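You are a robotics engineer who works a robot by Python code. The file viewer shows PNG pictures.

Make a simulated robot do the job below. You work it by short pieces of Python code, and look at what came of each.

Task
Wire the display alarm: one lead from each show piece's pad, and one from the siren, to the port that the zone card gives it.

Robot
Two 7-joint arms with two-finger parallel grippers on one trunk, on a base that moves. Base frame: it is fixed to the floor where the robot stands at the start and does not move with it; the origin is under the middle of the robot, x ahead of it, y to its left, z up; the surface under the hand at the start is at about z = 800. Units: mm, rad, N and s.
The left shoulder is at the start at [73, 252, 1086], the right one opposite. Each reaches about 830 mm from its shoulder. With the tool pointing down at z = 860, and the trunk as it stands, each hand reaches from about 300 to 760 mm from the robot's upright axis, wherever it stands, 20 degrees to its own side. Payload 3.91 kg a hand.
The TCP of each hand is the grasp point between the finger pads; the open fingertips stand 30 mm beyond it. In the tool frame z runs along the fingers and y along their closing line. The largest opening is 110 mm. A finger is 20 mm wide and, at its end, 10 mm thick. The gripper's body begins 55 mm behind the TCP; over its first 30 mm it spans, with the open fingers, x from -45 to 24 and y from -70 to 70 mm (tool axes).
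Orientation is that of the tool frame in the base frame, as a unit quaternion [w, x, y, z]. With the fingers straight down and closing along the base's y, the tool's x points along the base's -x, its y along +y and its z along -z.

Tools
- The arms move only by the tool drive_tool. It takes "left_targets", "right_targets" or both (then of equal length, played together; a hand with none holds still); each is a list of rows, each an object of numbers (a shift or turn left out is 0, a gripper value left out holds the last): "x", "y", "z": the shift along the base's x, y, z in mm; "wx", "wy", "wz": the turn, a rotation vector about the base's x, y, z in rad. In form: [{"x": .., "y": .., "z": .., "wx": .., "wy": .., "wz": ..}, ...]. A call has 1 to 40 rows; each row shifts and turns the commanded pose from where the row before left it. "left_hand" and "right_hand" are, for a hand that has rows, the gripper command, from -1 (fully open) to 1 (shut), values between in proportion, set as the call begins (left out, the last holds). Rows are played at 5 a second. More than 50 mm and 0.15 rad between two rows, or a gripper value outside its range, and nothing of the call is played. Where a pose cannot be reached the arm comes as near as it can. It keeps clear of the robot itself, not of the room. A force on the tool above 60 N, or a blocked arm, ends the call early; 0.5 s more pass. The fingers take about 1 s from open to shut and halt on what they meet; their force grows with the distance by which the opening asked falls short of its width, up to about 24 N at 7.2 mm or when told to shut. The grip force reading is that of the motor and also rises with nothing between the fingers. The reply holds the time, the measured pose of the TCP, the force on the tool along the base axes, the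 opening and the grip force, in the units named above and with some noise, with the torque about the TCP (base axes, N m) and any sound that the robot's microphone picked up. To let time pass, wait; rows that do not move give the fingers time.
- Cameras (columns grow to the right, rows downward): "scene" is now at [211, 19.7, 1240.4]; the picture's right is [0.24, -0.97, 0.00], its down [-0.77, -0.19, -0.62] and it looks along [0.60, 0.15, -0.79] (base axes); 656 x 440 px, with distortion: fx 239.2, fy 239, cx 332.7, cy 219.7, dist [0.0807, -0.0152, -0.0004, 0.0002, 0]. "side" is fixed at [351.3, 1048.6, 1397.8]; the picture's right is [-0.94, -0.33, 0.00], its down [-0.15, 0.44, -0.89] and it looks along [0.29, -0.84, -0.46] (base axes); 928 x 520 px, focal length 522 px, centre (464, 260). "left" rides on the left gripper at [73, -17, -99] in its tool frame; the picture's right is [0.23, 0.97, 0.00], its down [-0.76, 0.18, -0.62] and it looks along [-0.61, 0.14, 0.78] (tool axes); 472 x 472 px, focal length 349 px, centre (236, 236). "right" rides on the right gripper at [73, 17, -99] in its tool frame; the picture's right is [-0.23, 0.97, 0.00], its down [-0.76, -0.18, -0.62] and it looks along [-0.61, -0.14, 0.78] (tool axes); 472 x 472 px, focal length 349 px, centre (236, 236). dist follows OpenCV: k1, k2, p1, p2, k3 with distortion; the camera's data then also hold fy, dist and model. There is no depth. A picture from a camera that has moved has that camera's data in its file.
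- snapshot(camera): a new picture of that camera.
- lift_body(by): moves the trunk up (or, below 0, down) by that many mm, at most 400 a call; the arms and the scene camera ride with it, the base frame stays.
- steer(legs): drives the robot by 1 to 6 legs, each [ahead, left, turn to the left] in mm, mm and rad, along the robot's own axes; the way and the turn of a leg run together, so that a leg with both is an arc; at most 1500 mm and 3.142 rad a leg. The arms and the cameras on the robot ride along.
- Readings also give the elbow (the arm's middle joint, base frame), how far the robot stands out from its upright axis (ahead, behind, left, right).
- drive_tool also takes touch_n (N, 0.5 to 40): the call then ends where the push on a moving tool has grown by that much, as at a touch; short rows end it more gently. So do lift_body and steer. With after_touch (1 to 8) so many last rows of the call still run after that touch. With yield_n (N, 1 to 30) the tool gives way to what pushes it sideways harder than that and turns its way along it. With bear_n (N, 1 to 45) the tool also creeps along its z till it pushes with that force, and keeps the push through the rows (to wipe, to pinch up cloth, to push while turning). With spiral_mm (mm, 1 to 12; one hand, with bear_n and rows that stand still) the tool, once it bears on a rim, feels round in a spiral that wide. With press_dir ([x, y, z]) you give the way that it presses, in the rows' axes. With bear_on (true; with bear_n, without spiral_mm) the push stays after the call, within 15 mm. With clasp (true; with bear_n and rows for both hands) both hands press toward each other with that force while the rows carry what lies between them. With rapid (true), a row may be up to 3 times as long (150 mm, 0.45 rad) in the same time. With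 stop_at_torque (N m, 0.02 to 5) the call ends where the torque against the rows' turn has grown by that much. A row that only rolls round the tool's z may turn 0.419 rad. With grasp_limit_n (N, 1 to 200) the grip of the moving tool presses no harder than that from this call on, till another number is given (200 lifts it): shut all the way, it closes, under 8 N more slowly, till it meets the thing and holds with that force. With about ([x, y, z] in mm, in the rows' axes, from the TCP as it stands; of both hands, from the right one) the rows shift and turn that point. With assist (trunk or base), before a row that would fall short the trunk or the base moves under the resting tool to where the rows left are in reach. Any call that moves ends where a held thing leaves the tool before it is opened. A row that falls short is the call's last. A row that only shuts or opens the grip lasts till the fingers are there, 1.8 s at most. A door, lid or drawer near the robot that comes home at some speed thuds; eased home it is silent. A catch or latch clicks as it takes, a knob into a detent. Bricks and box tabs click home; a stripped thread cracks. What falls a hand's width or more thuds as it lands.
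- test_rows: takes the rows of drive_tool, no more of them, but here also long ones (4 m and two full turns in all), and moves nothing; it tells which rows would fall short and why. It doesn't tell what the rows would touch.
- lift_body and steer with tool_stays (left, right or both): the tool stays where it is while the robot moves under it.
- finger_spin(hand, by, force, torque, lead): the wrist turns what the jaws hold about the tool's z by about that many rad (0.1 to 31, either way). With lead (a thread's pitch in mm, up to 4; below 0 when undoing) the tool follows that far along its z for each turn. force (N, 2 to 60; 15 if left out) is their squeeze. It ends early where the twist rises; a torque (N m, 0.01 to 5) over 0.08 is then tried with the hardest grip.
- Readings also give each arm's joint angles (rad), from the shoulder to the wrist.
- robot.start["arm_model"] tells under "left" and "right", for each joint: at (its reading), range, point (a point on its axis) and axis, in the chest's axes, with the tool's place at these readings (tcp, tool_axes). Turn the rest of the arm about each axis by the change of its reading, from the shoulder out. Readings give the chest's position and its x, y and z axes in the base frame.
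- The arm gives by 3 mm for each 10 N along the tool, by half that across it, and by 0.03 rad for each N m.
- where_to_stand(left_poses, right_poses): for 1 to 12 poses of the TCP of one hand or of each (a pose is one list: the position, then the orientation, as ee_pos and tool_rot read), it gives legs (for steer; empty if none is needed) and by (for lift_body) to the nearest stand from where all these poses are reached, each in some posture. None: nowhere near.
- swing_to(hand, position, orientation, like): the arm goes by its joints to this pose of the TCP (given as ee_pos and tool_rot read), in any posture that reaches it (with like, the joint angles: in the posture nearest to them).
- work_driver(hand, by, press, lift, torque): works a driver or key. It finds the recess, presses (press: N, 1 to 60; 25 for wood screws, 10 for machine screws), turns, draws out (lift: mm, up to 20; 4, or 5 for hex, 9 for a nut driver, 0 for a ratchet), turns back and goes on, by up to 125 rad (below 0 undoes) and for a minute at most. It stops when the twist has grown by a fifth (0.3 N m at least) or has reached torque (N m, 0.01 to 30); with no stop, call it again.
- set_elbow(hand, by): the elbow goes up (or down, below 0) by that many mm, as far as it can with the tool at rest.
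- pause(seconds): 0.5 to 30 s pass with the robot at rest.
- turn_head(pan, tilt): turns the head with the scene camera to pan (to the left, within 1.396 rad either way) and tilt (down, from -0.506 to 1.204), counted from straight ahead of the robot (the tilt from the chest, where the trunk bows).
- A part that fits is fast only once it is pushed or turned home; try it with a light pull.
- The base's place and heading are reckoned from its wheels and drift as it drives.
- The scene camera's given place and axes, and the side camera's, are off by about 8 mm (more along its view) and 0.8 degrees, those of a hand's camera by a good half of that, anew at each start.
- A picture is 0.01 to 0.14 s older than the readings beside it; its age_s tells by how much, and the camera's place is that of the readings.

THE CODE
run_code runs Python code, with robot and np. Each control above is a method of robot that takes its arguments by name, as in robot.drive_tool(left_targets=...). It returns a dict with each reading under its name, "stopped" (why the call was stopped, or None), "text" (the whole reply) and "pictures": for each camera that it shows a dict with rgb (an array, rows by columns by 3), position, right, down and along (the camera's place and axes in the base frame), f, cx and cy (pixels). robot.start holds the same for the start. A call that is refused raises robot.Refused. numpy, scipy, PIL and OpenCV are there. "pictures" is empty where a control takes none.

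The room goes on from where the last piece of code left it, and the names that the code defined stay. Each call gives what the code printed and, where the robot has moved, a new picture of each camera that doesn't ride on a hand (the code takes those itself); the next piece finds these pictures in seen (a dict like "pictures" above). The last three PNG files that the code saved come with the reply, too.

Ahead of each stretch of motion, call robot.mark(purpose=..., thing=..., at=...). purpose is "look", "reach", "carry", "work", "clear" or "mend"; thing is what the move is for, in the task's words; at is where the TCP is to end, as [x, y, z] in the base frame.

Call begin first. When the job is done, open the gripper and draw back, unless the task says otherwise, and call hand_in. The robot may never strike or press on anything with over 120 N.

Request:
begin()

```text
The code runs in /workdir/runs/start0.
t: 0.0
left_ee_pos: [465.5, 84.9, 1140.9]
left_tool_rot: [-0.001, 0.0, 1.0, 0.0]
left_ft_force: [0.2, 0.1, 0.6]
left_moment: [0.0, 0.0, -0.01]
left_opening: 110.4
left_grip_force: 0.0
left_joint angles: [2.41, 0.368, -1.218, 1.588, -1.25, 2.011, -1.798]
left_elbow: [373.7, 347.5, 1192.6]
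right_ee_pos: [500.2, -338.9, 1132.8]
right_tool_rot: [0.0, 0.001, 1.0, 0.0]
right_ft_force: [0.5, -0.4, -0.1]
right_moment: [0.01, -0.02, -0.01]
right_opening: 110.3
right_grip_force: 0.1
right_joint angles: [-0.019, 2.361, 0.785, 1.566, 2.218, -1.623, 0.524]
right_elbow: [223.2, -471.0, 1288.7]
trunk travel left (down, up): [-350.0, 164.0]
robot x, y, heading: [-0.3, 2.6, 0.003]
stands out: [551.0, 306.0, 419.0, 552.0]
chest position: [56.2, 0.1, 1095.6]
chest axes: [[0.8595, 0.0, -0.5112], [0.0, 1.0, 0.0], [0.5112, 0.0, 0.8595]]
head pan, tilt: [0.244, 0.908]
at 0 s; pictures: scene, side
```

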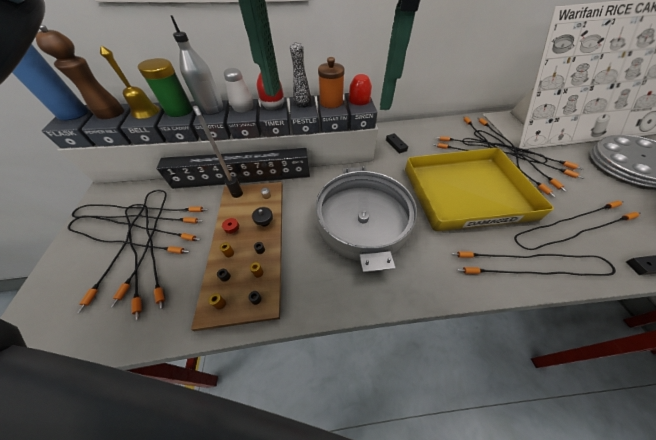

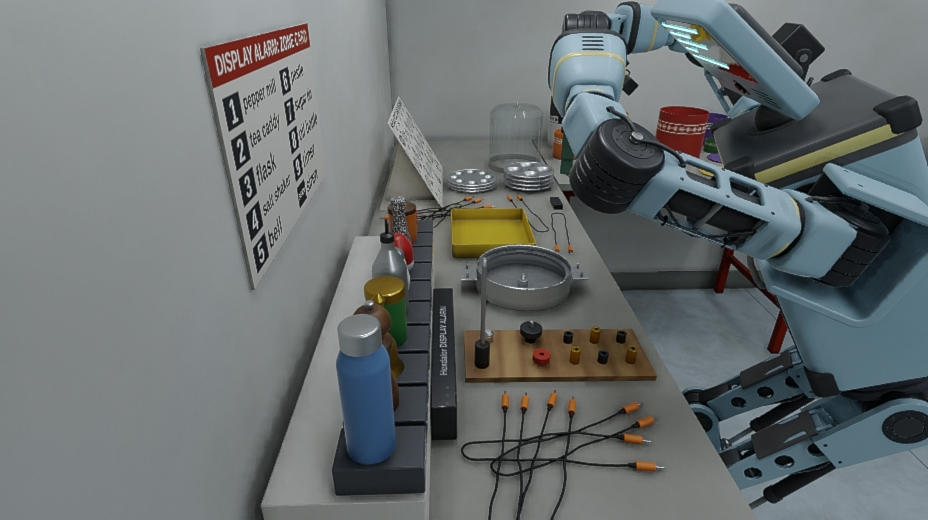

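```python
from PIL import Image
import cv2, os
print(robot.start.keys())
print(robot.start['pictures'].keys())
for k,v in robot.start['pictures'].items():
    print(k,{a:(b if a!='rgb' else b.shape) for a,b in v.items()})
def save(p,name,s=2,box=None):
    a=p['rgb'] if isinstance(p,dict) else p
    if box: a=a[box[1]:box[3],box[0]:box[2]]
    a=cv2.resize(np.ascontiguousarray(a),None,fx=s,fy=s,interpolation=cv2.INTER_CUBIC)
    Image.fromarray(a).save(name)
save(robot.start['pictures']['scene'],'s0.png',3)
r=robot.snapshot(camera='left'); print(r.keys()); L0=r['pictures']['left'] if 'pictures' in r else r
r=robot.snapshot(camera='right'); R0=r['pictures']['right'] if 'pictures' in r else r
save(L0,'l0.png',2); save(R0,'r0.png',2)
print({a:b for a,b in L0.items() if a!='rgb'})
print(robot.start['arm_model'])
```

```text
dict_keys(['stopped', 'text', 't', 'left_ee_pos', 'left_tool_rot', 'left_ft_force', 'left_moment', 'left_opening', 'left_grip_force', 'left_joint angles', 'left_elbow', 'right_ee_pos', 'right_tool_rot', 'right_ft_force', 'right_moment', 'right_opening', 'right_grip_force', 'right_joint angles', 'right_elbow', 'trunk travel left (down, up)', 'robot x, y, heading', 'stands out', 'chest position', 'chest axes', 'head pan, tilt', 'pictures', 'arm_model'])
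dict_keys(['scene', 'right', 'left', 'side'])
scene {'position': array([ 211. ,   19.7, 1240.4]), 'right': array([ 0.2416, -0.9704,  0.    ]), 'down': array([-0.765 , -0.1905, -0.6152]), 'along': array([ 0.597 ,  0.1486, -0.7884]), 'f': 239.2, 'cx': 332.7, 'cy': 219.7, 'fy': 239.0, 'dist': array([ 0.0807, -0.0152, -0.0004,  0.0002,  0.    ]), 'model': 'radial', 'age_s': 0.075, 'rgb': (440, 656, 3)}
right {'position': array([ 426.7, -321.8, 1232.3]), 'right': array([2.271e-01, 9.739e-01, 9.000e-04]), 'down': array([ 0.7617, -0.1782,  0.6229]), 'along': array([ 0.6068, -0.1408, -0.7823]), 'f': 349.0, 'cx': 236.0, 'cy': 236.0, 'age_s': 0.074, 'rgb': (472, 472, 3)}
left {'position': array([ 392.4,   68.2, 1240.8]), 'right': array([-2.269e-01,  9.739e-01,  7.000e-04]), 'down': array([0.7612, 0.1769, 0.6239]), 'along': array([ 0.6075,  0.142 , -0.7814]), 'f': 349.0, 'cx': 236.0, 'cy': 236.0, 'age_s': 0.07, 'rgb': (472, 472, 3)}
side {'position': array([ 351.3, 1048.6, 1397.8]), 'right': array([-0.9433, -0.332 ,  0.    ]), 'down': array([-0.1538,  0.4371, -0.8862]), 'along': array([ 0.2942, -0.8359, -0.4633]), 'f': 521.7, 'cx': 464.0, 'cy': 260.0, 'age_s': 0.073, 'rgb': (520, 928, 3)}
dict_keys(['stopped', 'text', 'taken', 'pictures'])
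{'position': array([ 392.4,   68.2, 1240.8]), 'right': array([-2.269e-01,  9.739e-01,  7.000e-04]), 'down': array([0.7612, 0.1769, 0.6239]), 'along': array([ 0.6075,  0.142 , -0.7814]), 'f': 349.0, 'cx': 236.0, 'cy': 236.0, 'age_s': 0.07}
{'left': {'at': [2.41047, 0.36896, -1.21824, 1.58912, -1.24896, 2.00992, -1.79751], 'range': [[-1.15192, 2.96706], [-0.40143, 2.56563], [-2.56563, 2.56563], [0.03491, 2.51327], [-2.86234, 2.86234], [-2.00713, 2.00713], [-3.00197, 3.00197]], 'point': [[20.0, 182.0, 0.0], [20.0, 252.0, 0.0], [82.2, 288.0, 69.3], [226.3, 345.8, 245.5], [240.8, 269.4, 312.8], [232.0, 85.2, 410.9], [260.1, 85.2, 363.7]], 'axis': [[0.0, -1.0, 0.0], [-0.7444, 0.0, 0.6677], [-0.6228, -0.3606, -0.6943], [0.7818, -0.322, -0.534], [0.0424, 0.8818, -0.4697], [0.8374, 0.225, 0.4981], [-0.5112, 0.0002, 0.8595]], 'slides': [False, False, False, False, False, False, False], 'tcp': [329.1, 85.2, 247.6], 'tool_axes': [[-0.8595, -0.0002, -0.5112], [-0.0001, 1.0, -0.0003], [0.5112, -0.0002, -0.8595]]}, 'right': {'at': [-0.01868, 2.36091, 0.7854, 1.56556, 2.21901, -1.62351, 0.5229], 'range': [[-1.15192, 2.96706], [-0.40143, 2.56563], [-2.56563, 2.56563], [0.03491, 2.51327], [-2.86234, 2.86234], [-2.00713, 2.00713], [-3.00197, 3.00197]], 'point': [[20.0, -182.0, 0.0], [20.0, -252.0, 0.0], [21.3, -322.3, 70.9], [45.9, -471.2, 250.9], [116.6, -443.3, 320.1], [266.3, -339.2, 422.1], [294.4, -339.2, 374.8]], 'axis': [[0.0, -1.0, 0.0], [-0.9998, 0.0, 0.0187], [0.0133, -0.7038, 0.7103], [-0.6976, 0.5023, 0.5109], [0.7164, 0.4986, 0.4881], [0.4288, -0.8665, 0.2557], [0.5118, -0.0002, -0.8591]], 'slides': [False, False, False, False, False, False, False], 'tcp': [363.5, -339.2, 258.8], 'tool_axes': [[-0.8591, 0.0003, -0.5118], [0.0003, 1.0, 0.0], [0.5118, -0.0002, -0.8591]]}}
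at 0 s; pictures: s0.png, l0.png, r0.png
```

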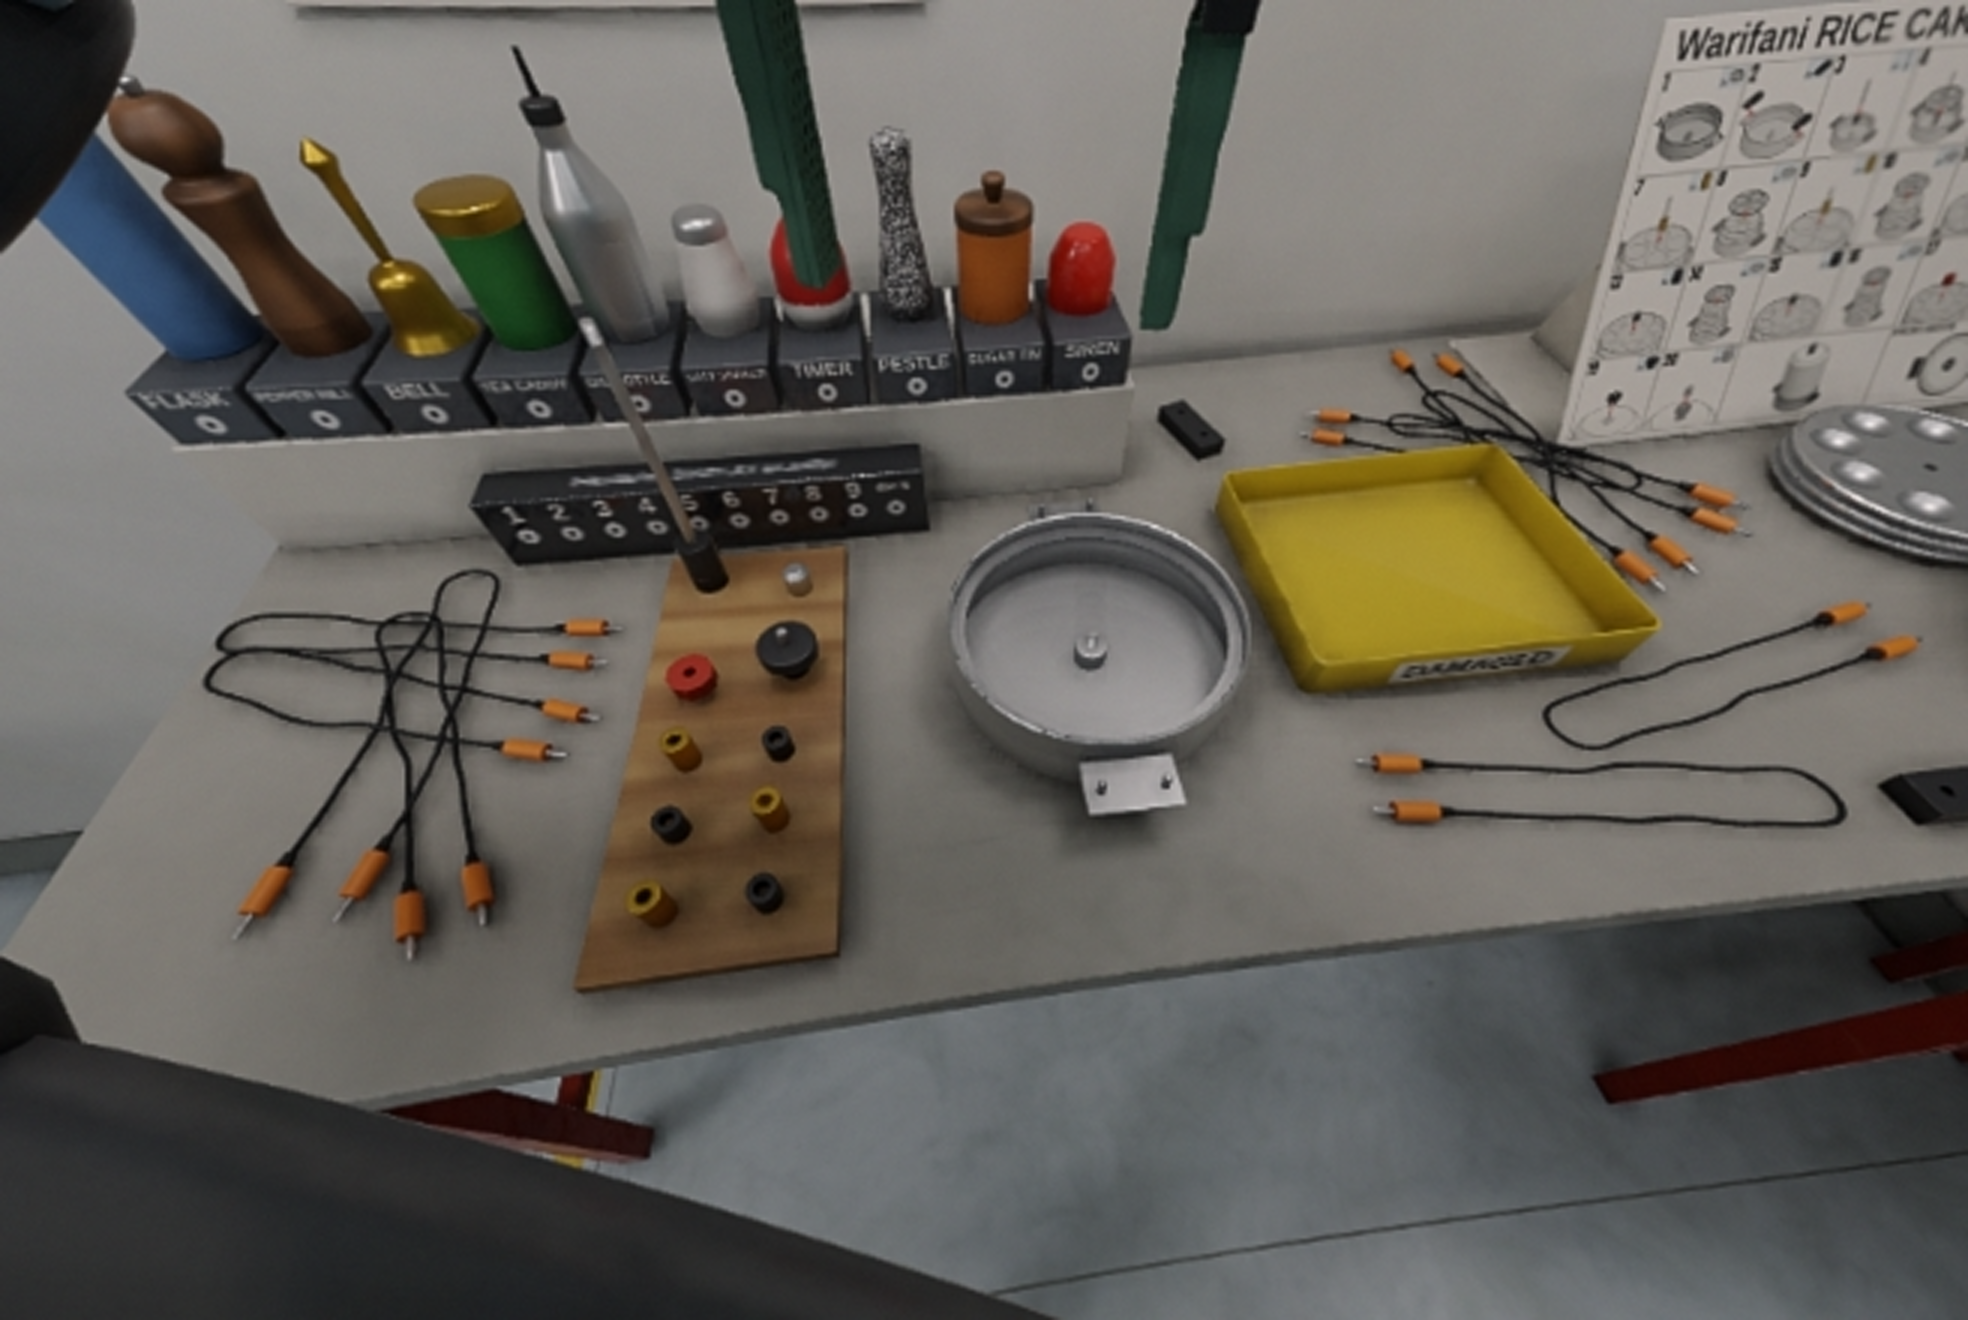

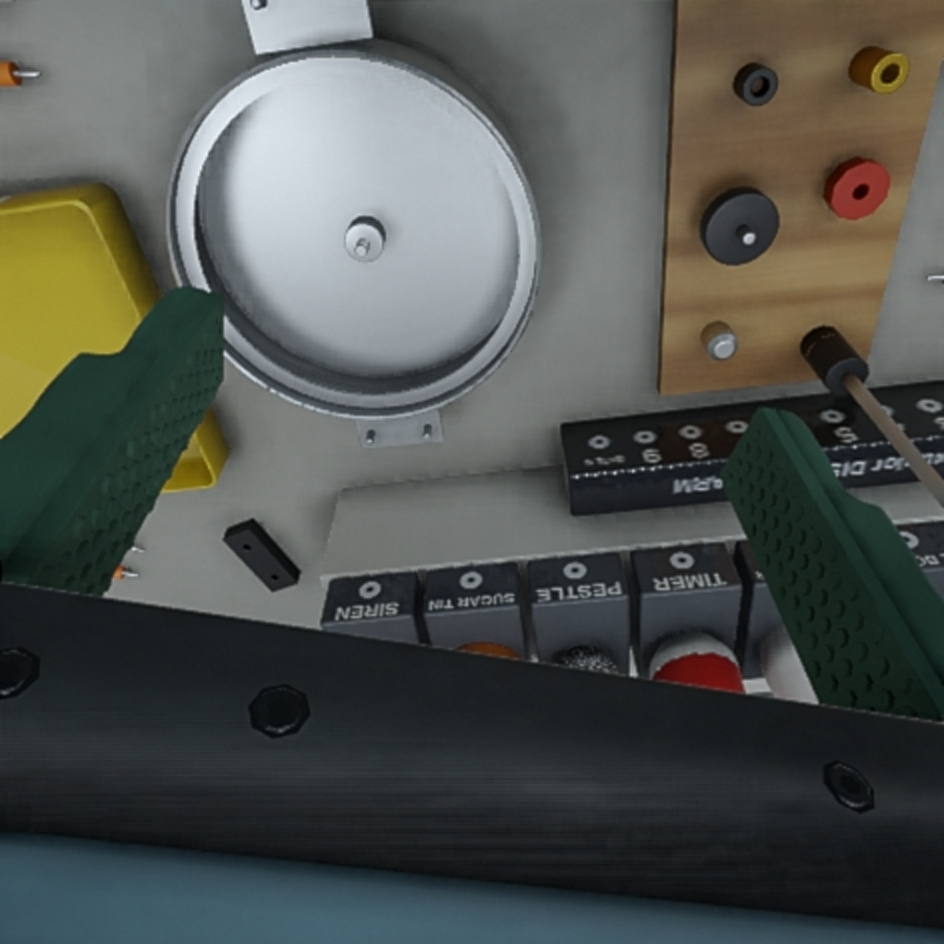

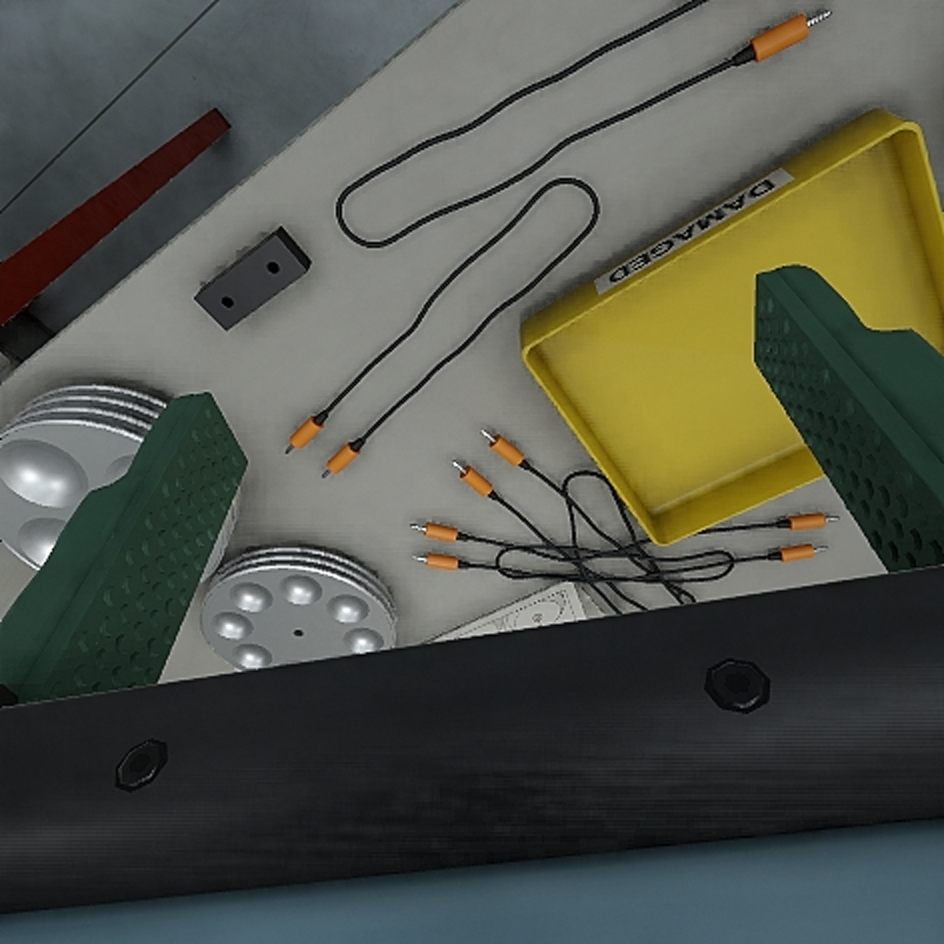

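```python
S0=robot.start['pictures']['scene']; D0=robot.start['pictures']['side']
save(D0,'card.png',4,(190,10,350,300))
save(D0,'side2.png',3,(320,180,700,520))
save(S0,'s1.png',5,(30,90,400,240))
```

```text
at 0 s; pictures: card.png, side2.png, s1.png
```

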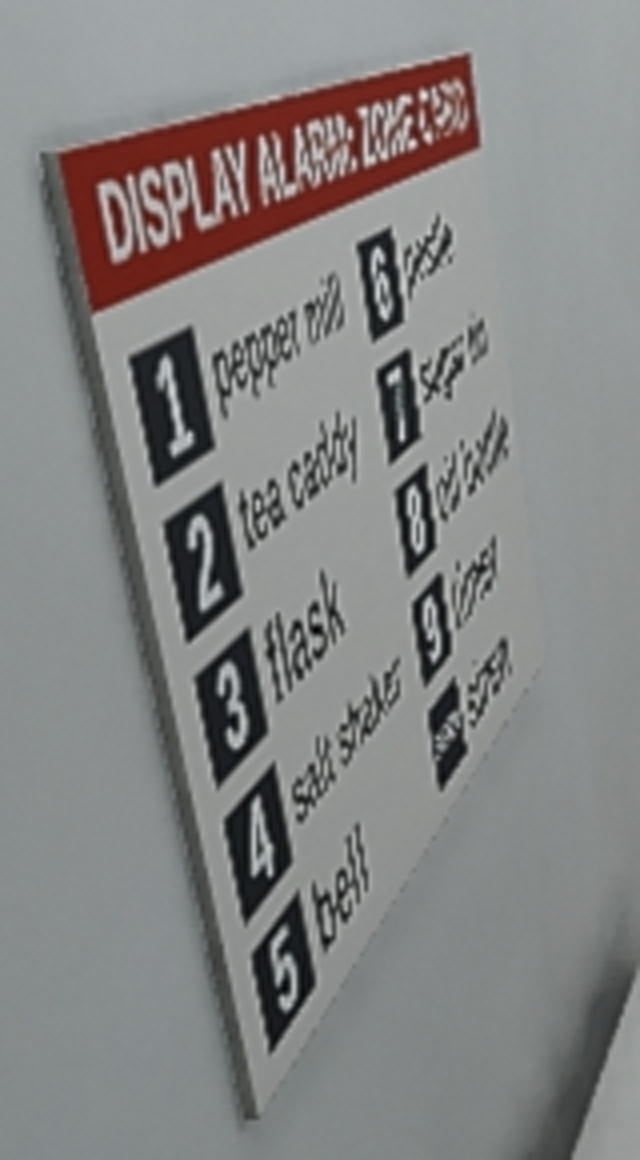

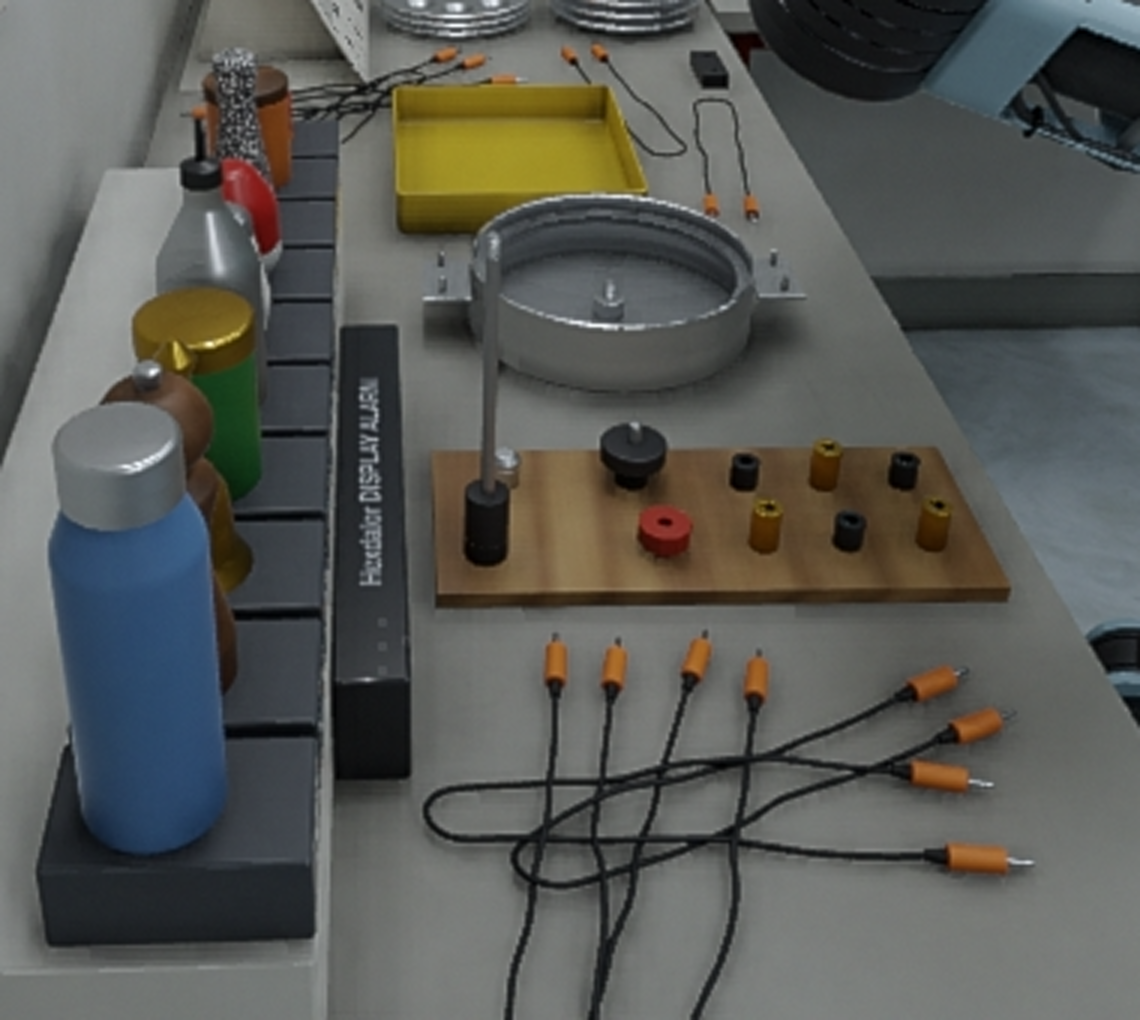

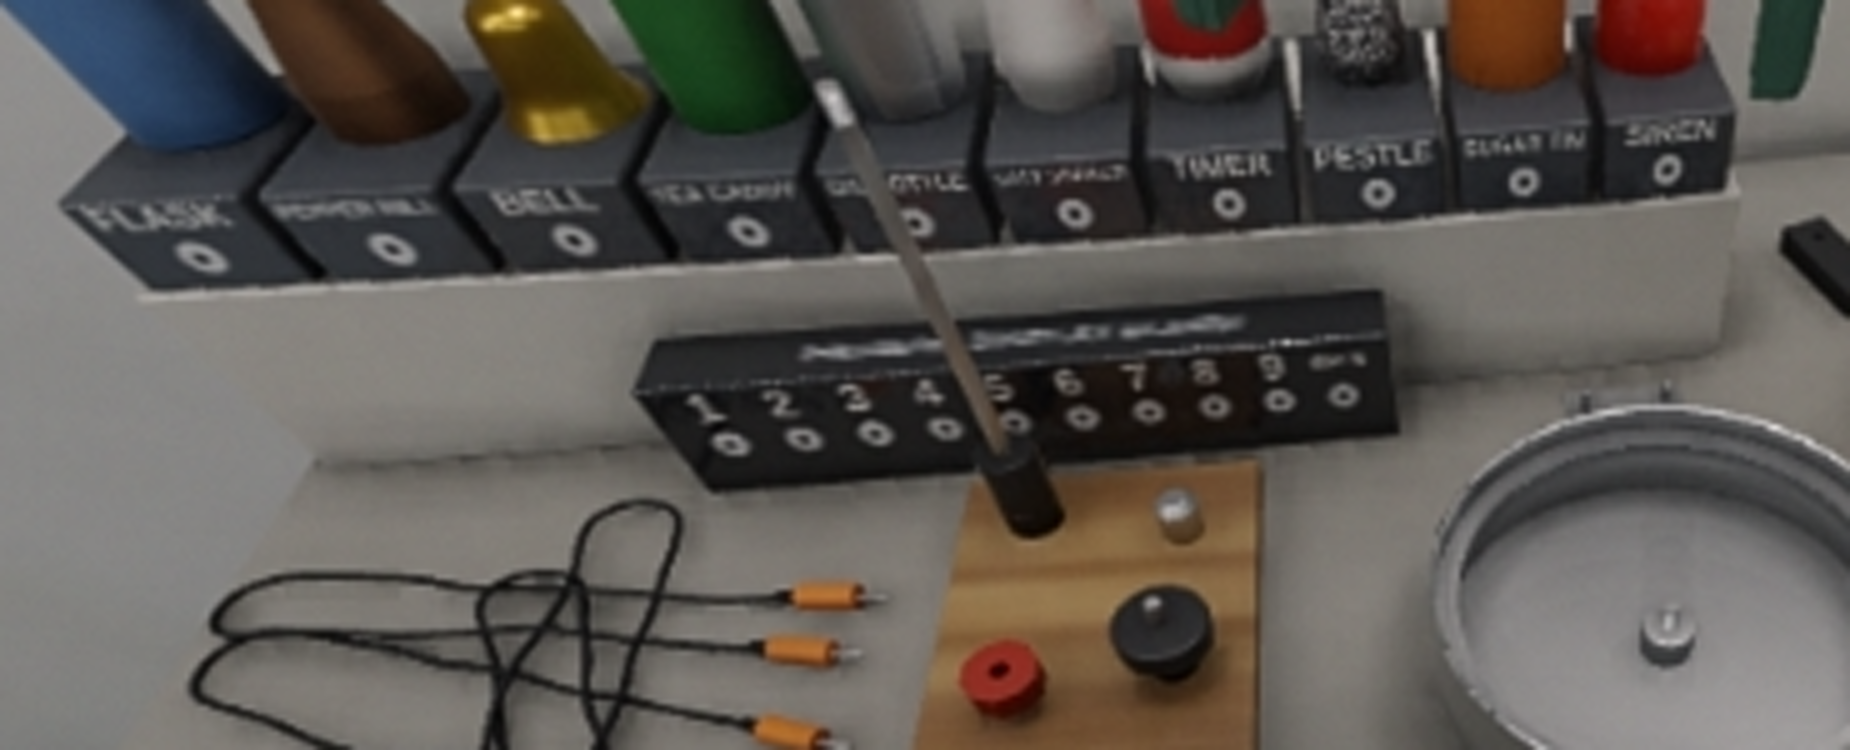

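```python
np.set_printoptions(precision=1,suppress=True,linewidth=160)
def ray(p,u,v):
    fx=p['f']; fy=p.get('fy',fx)
    if 'dist' in p:
        K=np.array([[fx,0,p['cx']],[0,fy,p['cy']],[0,0,1.]])
        x,y=cv2.undistortPointsIter(np.array([[[u,v]]],float),K,np.array(p['dist'],float),None,None,(cv2.TERM_CRITERIA_COUNT|cv2.TERM_CRITERIA_EPS,50,1e-9))[0,0]
    else: x=(u-p['cx'])/fx; y=(v-p['cy'])/fy
    d=np.array(p['along'])+x*np.array(p['right'])+y*np.array(p['down'])
    return np.array(p['position'],float),d/np.linalg.norm(d)
def proj(p,P):
    d=np.asarray(P,float)-p['position']
    z=d@p['along']; x=d@p['right']/z; y=d@p['down']/z
    if 'dist' in p:
        k1,k2,p1,p2,k3=p['dist']; r2=x*x+y*y; s=1+k1*r2+k2*r2*r2+k3*r2**3
        x,y=x*s+2*p1*x*y+p2*(r2+2*x*x), y*s+p1*(r2+2*y*y)+2*p2*x*y
    return np.array([p['cx']+p['f']*x,p['cy']+p.get('fy',p['f'])*y]).T
def onz(p,u,v,z):
    o,d=ray(p,u,v); return o+d*(z-o[2])/d[2]
def tri(*obs):
    A=np.zeros((3,3)); b=np.zeros(3); rs=[]
    for p,u,v in obs:
        o,d=ray(p,u,v); M=np.eye(3)-np.outer(d,d); A+=M; b+=M@o; rs.append((o,M))
    X=np.linalg.solve(A,b)
    return X,[round(float(np.linalg.norm(M@(X-o))),1) for o,M in rs]
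def s3(u,v): return (S0,(u+.5)/3-.5,(v+.5)/3-.5)
def l2(u,v): return (L0,(u+.5)/2-.5,(v+.5)/2-.5)
def r2(u,v): return (R0,(u+.5)/2-.5,(v+.5)/2-.5)
def d3(u,v): return (D0,320+(u+.5)/3-.5,180+(v+.5)/3-.5)
print('siren pad',tri(s3(1090,371),l2(371,589)))
print('sugar',tri(s3(1004,379),l2(470,580)))
print('pestle',tri(s3(916,386),l2(575,570)))
print('timer',tri(s3(826,392),l2(682,560)))
print('port siren',tri(s3(896,507),l2(599,442)))
print('port 9',tri(s3(857,510),l2(645,437)))
print('port 8',tri(s3(818,514),l2(691,432)))
print('port 5',tri(s3(698,523),l2(834,416)))
print('rod top',tri(s3(586,320),d3(490,237)))
print('rod base top',tri(s3(697,543),d3(487,487),l2(845,375)))
print('board corners',tri(s3(846,548),d3(433,452),l2(661,393)),tri(s3(837,952),d3(935,448)),tri(s3(577,988),d3(1009,590)))
print('red',tri(s3(690,673),d3(665,522),l2(862,191)))
print('cap',tri(s3(795,572),d3(506,455),l2(722,345)))
print('pot centre',tri(s3(1089,636),d3(609,283),l2(362,250)))
print('box top corners',tri(s3(919,445),d3(341,326),l2(572,516)),tri(s3(484,475),d3(336,682)),tri(s3(472,503),d3(410,680)))
for a,b in [((588,627),(556,663)),((571,660),(615,665)),((564,710),(697,659)),((525,750),(757,680)),((477,882),(934,683)),((409,913),(977,725)),((364,873),(939,776)),((267,890),(976,857))]:
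    print('plug',tri(s3(*a),d3(*b)))
for a,b in [((1398,763),(780,37)),((1843,613),(343,457)),((1893,648),(305,433)),((1637,567),(507,449)),((1672,551),(476,480)),((1715,520),(441,531)),((1713,495),(443,562)),((1327,437),(809,521)),((1334,415),(798,553))]:
    print('plug',tri(s3(*a),r2(*b)))
print('table edge',[onz(*s3(u,v),800) for u,v in [(380,1100),(1000,985),(1900,880),(5,960),(278,548),(1120,480)]])
```

```text
siren pad (array([752. ,  80.9, 924. ]), [1.3, 1.3])
sugar (array([732. , 145.6, 920.1]), [0.2, 0.2])
pestle (array([709.5, 212.4, 917.3]), [0.1, 0.1])
timer (array([686.6, 279.8, 915.1]), [0.1, 0.1])
port siren (array([663.5, 225.2, 829.9]), [0.9, 0.9])
port 9 (array([651.9, 256.4, 829.5]), [0.8, 0.8])
port 8 (array([642.1, 288.8, 826.2]), [0.8, 0.8])
port 5 (array([605.6, 381.3, 826.8]), [1.3, 1.3])
rod top (array([ 563.5,  355.1, 1020.8]), [0.5, 0.5])
rod base top (array([562.1, 349.1, 854.3]), [3.5, 3.2, 2.4])
board corners (array([627.2, 262.1, 807.2]), [1.9, 1.1, 2.2]) (array([316.8, 141.5, 801. ]), [5.2, 5.2]) (array([267.2, 273.6, 801.9]), [5.5, 5.5])
red (array([463.4, 311.4, 827.1]), [3.8, 4.1, 2.9])
cap (array([572.3, 278.6, 828. ]), [1.4, 2.3, 1.4])
pot centre (array([564.7,  38.4, 825.3]), [0.7, 2.7, 2.3])
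box top corners (array([710.1, 216.4, 861.4]), [1.0, 0.7, 0.9]) (array([580.2, 532.8, 864.8]), [2.2, 2.2]) (array([548. , 519.2, 864.7]), [1.6, 1.6])
plug (array([499.1, 421.7, 804.4]), [3.2, 3.2])
plug (array([467.6, 414. , 805.3]), [4.1, 4.1])
plug (array([427. , 392.9, 803.8]), [4.1, 4.1])
plug (array([392.9, 398. , 803.6]), [5.0, 5.0])
plug (array([305. , 366.6, 802.6]), [3.6, 3.6])
plug (array([281.5, 390.7, 802.7]), [4.3, 4.3])
plug (array([297.1, 433.3, 802.9]), [5.1, 5.1])
plug (array([277.2, 478.1, 802.4]), [5.5, 5.5])
plug (array([ 511.1, -178.1,  814.7]), [2.0, 2.0])
plug (array([ 714.1, -484.7,  820.2]), [3.9, 3.9])
plug (array([ 688., -505.,  818.]), [3.4, 3.4])
plug (array([ 736.7, -364.8,  817.9]), [4.0, 4.0])
plug (array([ 760.4, -393.6,  818.5]), [4.4, 4.4])
plug (array([ 805. , -433.1,  819.9]), [4.5, 4.5])
plug (array([ 839.4, -440.9,  820. ]), [3.9, 3.9])
plug (array([ 865.6, -140.8,  816.1]), [4.1, 4.1])
plug (array([ 901.5, -147.4,  816.9]), [4.6, 4.6])
table edge [array([195.5, 337.7, 800. ]), array([316.9,  45.5, 800. ]), array([ 512.9, -450.9,  800. ]), array([210.1, 580.9, 800. ]), array([514.3, 711.1, 800. ]), array([785.3,  43.2, 800. ])]
at 0 s; pictures: none, as the robot has not moved
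```

```python
import time
from scipy.spatial.transform import Rotation as Rot
from PIL import ImageDraw
ANG=np.radians(20.4)
def Rz(a): return Rot.from_rotvec([0,0,a]).as_matrix()
RT=Rz(ANG)
def T(P): return np.asarray(P,float)@RT      # base -> table (u,v,z)
def B(P): return np.asarray(P,float)@RT.T    # table -> base
def topview(p,u0,u1,v0,v1,z,s=1.5,name=None,grid=50):
    us=np.arange(u1,u0,-1/s); vs=np.arange(v1,v0,-1/s)
    U,V=np.meshgrid(us,vs,indexing='ij')
    P=B(np.stack([U.ravel(),V.ravel(),np.full(U.size,z)],1))
    uv=proj(p,P).reshape(U.shape+(2,)).astype(np.float32)
    im=cv2.remap(p['rgb'],uv[...,0],uv[...,1],cv2.INTER_CUBIC)
    I=Image.fromarray(im); d=ImageDraw.Draw(I,'RGBA')
    for u in range(int(np.ceil(u0/grid)*grid),int(u1),grid):
        y=(u1-u)*s; d.line([(0,y),(I.width,y)],fill=(0,255,255,50)); d.text((2,y),str(u),fill=(255,255,0))
    for v in range(int(np.ceil(v0/grid)*grid),int(v1),grid):
        x=(v1-v)*s; d.line([(x,0),(x,I.height)],fill=(0,255,255,50)); d.text((x,2),str(v),fill=(255,255,0))
    if name: I.save(name)
    return I
topview(S0,280,900,-850,560,805,1.35,'t0.png')
topview(D0,280,900,-300,500,805,1.8,'t1.png')
topview(R0,280,900,-850,-250,805,2,'t2.png')
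print(T([[752,80.9,924],[686.6,279.8,915],[663.5,225.2,830],[605.6,381.3,827],[563.5,355.1,1020],[562.1,349.1,854]]))
```

```text
[[ 733.  -186.3  924. ]
 [ 741.1   22.9  915. ]
 [ 700.4  -20.2  830. ]
 [ 700.5  146.3  827. ]
 [ 651.9  136.4 1020. ]
 [ 648.5  131.3  854. ]]
at 0 s; pictures: t0.png, t1.png, t2.png
```

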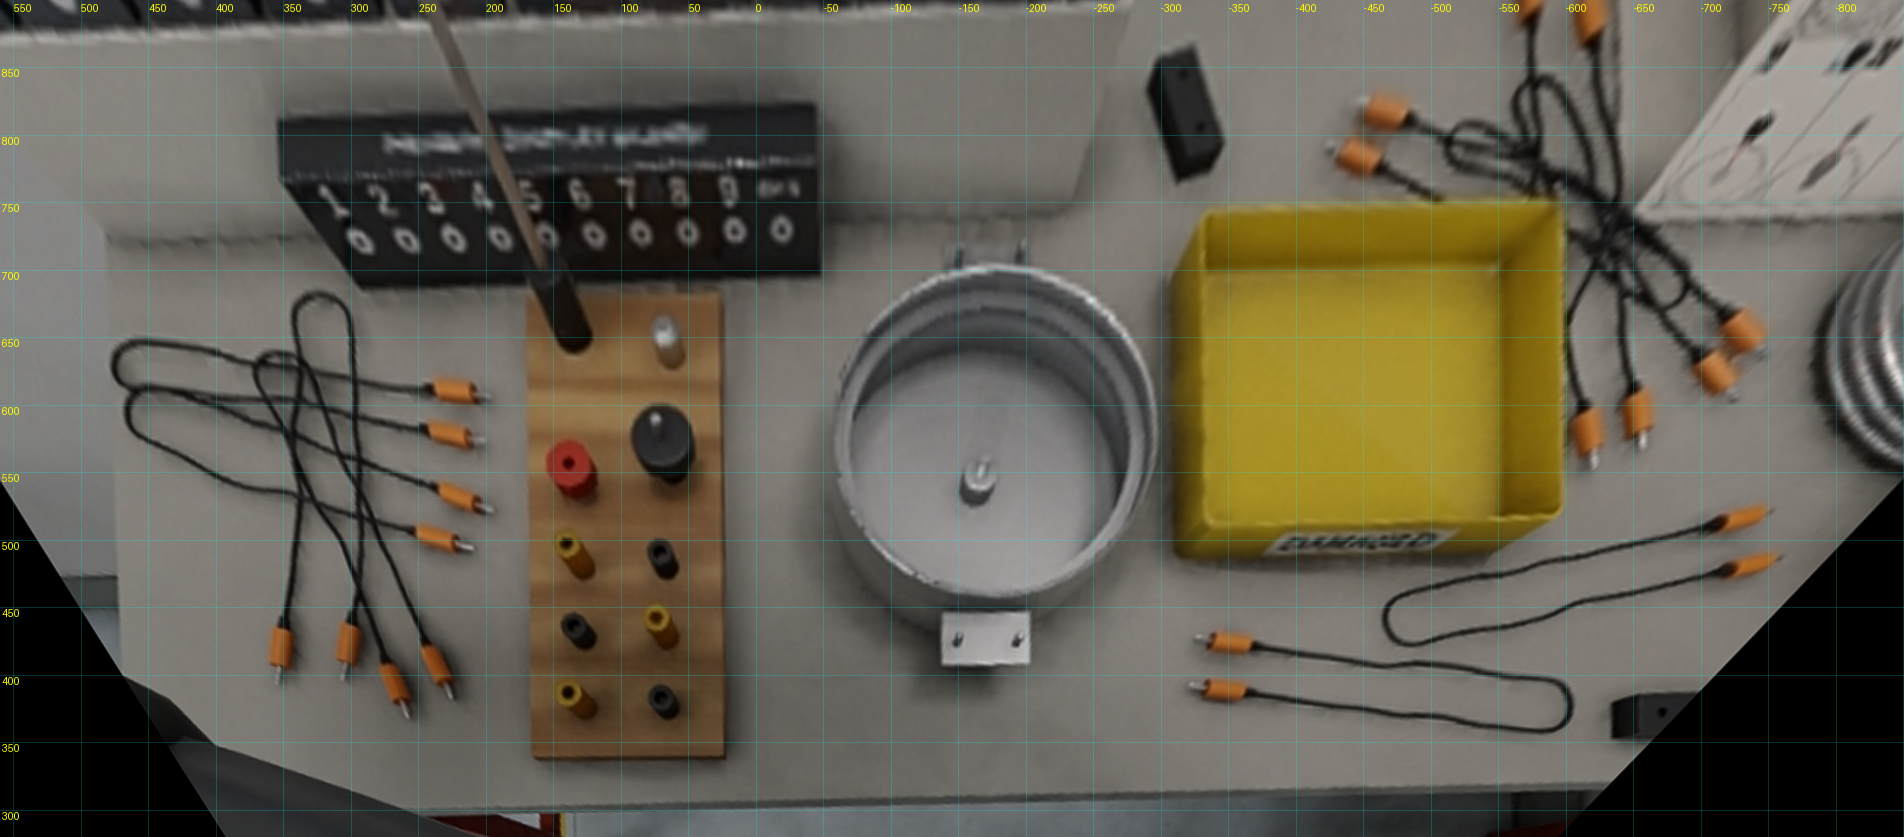

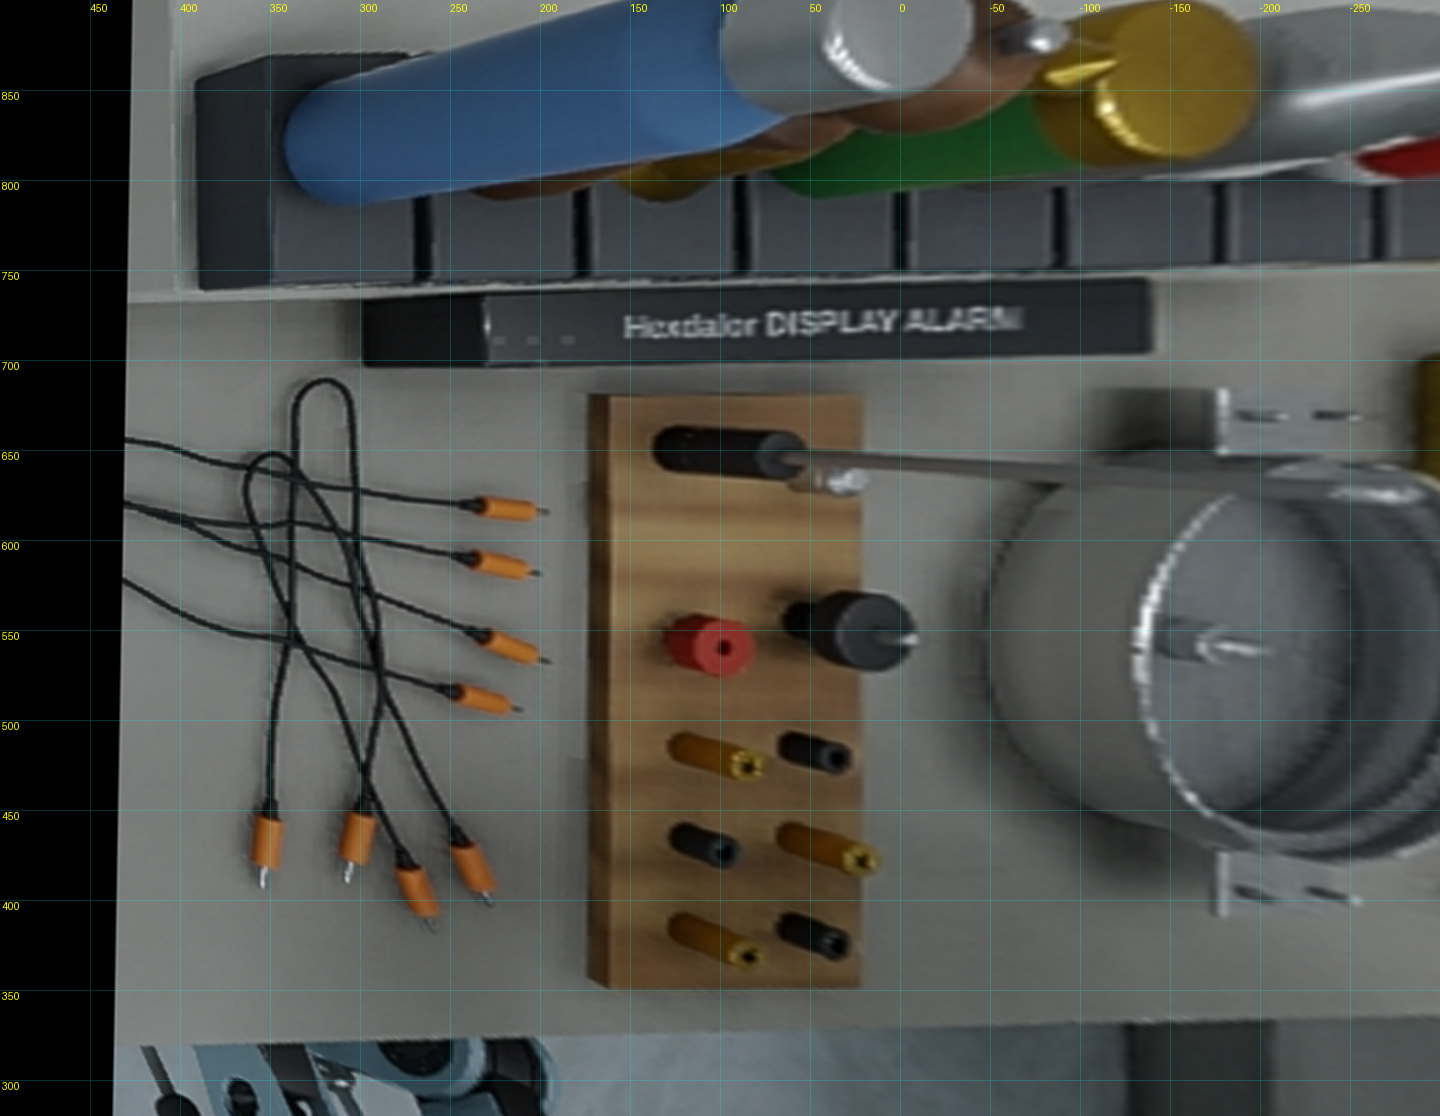

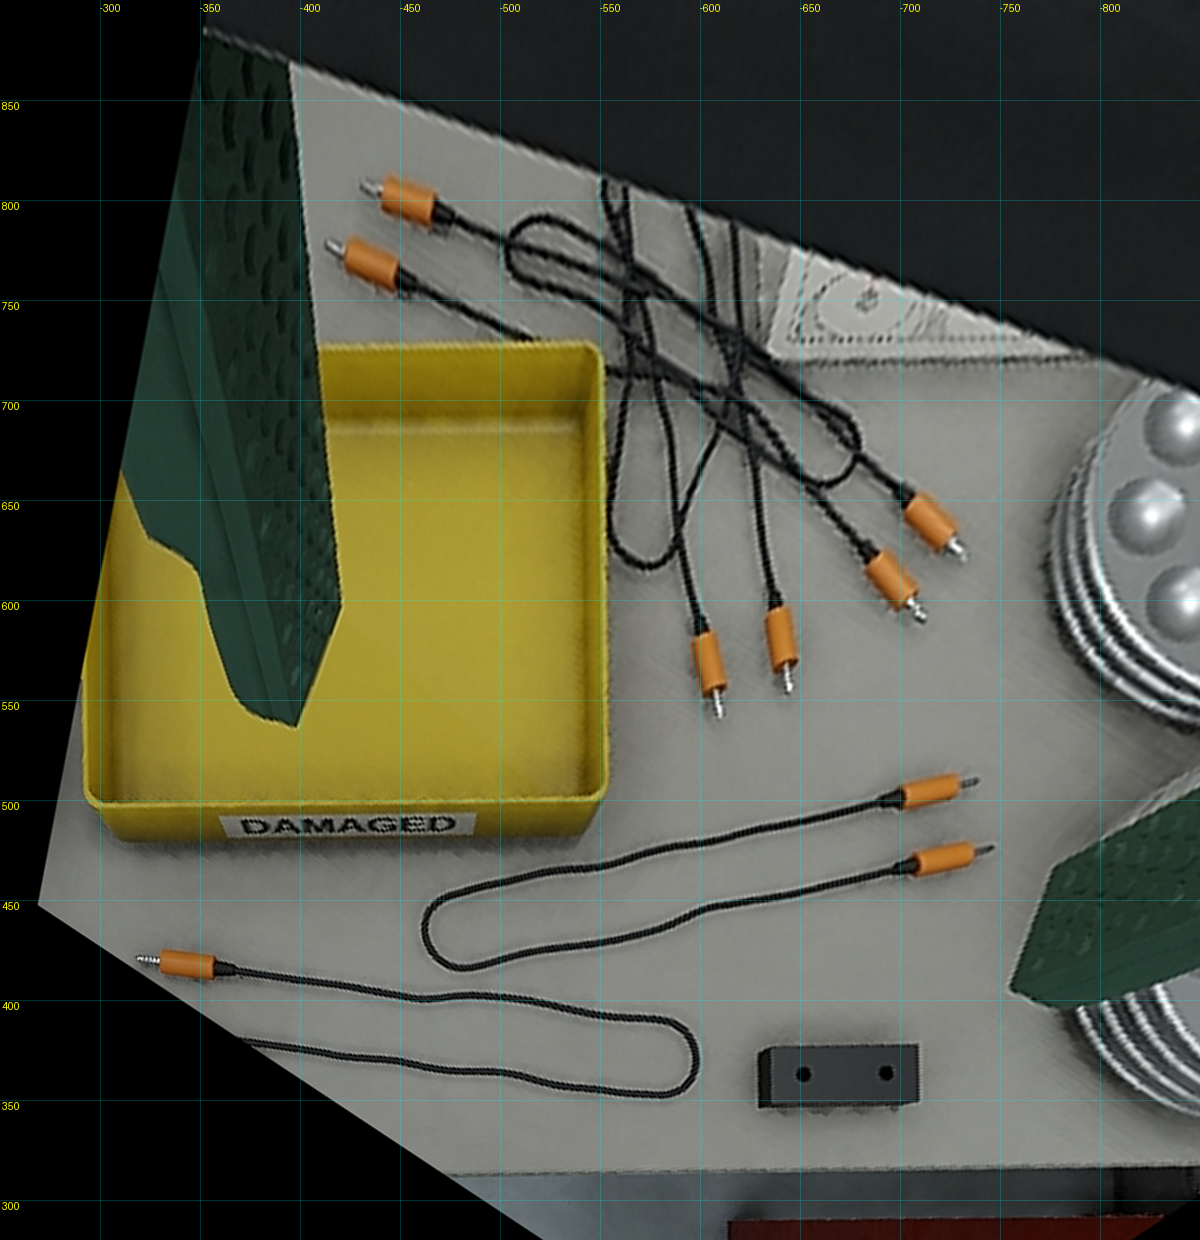

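```python
for n,(u,v) in dict(lfoot=(650,1140),lfoot2=(570,1075),rfoot=(1600,1085),r2=(1880,965)).items():
    print(n,T(onz(*s3(u,v),0)))
print('rfoot tri',T(tri(s3(1603,1087),r2(222,118))[0]))
o,d=ray(*r2(0,290)); print(T(o),T(d))
for n,(u,v) in dict(knee=(700,420),knee2=(690,400),hip=(900,420),chestfront=(752,262),belly=(790,385),wheel=(730,480)).items():
    o,d=ray(D0,u,v); print(n,[o+d*(y-o[1])/d[1] for y in (0,120)])
save(D0,'d0.png',2)
save(S0,'s2.png',4,(100,290,656,440))
```

```text
lfoot [373.5 417.7   0. ]
lfoot2 [469.5 548.    0. ]
rfoot [ 298.6 -935.1    0. ]
r2 [  418.1 -1450.6     0. ]
rfoot tri [ 284.8 -901.9   53.6]
[ 287.8 -450.4 1232.3] [-0.  -0.6 -0.8]
knee [array([130.2,   0. , 493.1]), array([155.5, 120. , 596.7])]
knee2 [array([162. ,   0. , 545.3]), array([183.6, 120. , 642.9])]
hip [array([-228.3,    0. ,  610.7]), array([-162. ,  120. ,  700.8])]
chestfront [array([117.2,   0. , 916.8]), array([144. , 120. , 971.9])]
belly [array([-19.7,   0. , 643. ]), array([ 22.7, 120. , 729.4])]
wheel [array([ 29.9,   0. , 328.6]), array([ 66.7, 120. , 450.9])]
at 0 s; pictures: d0.png
```

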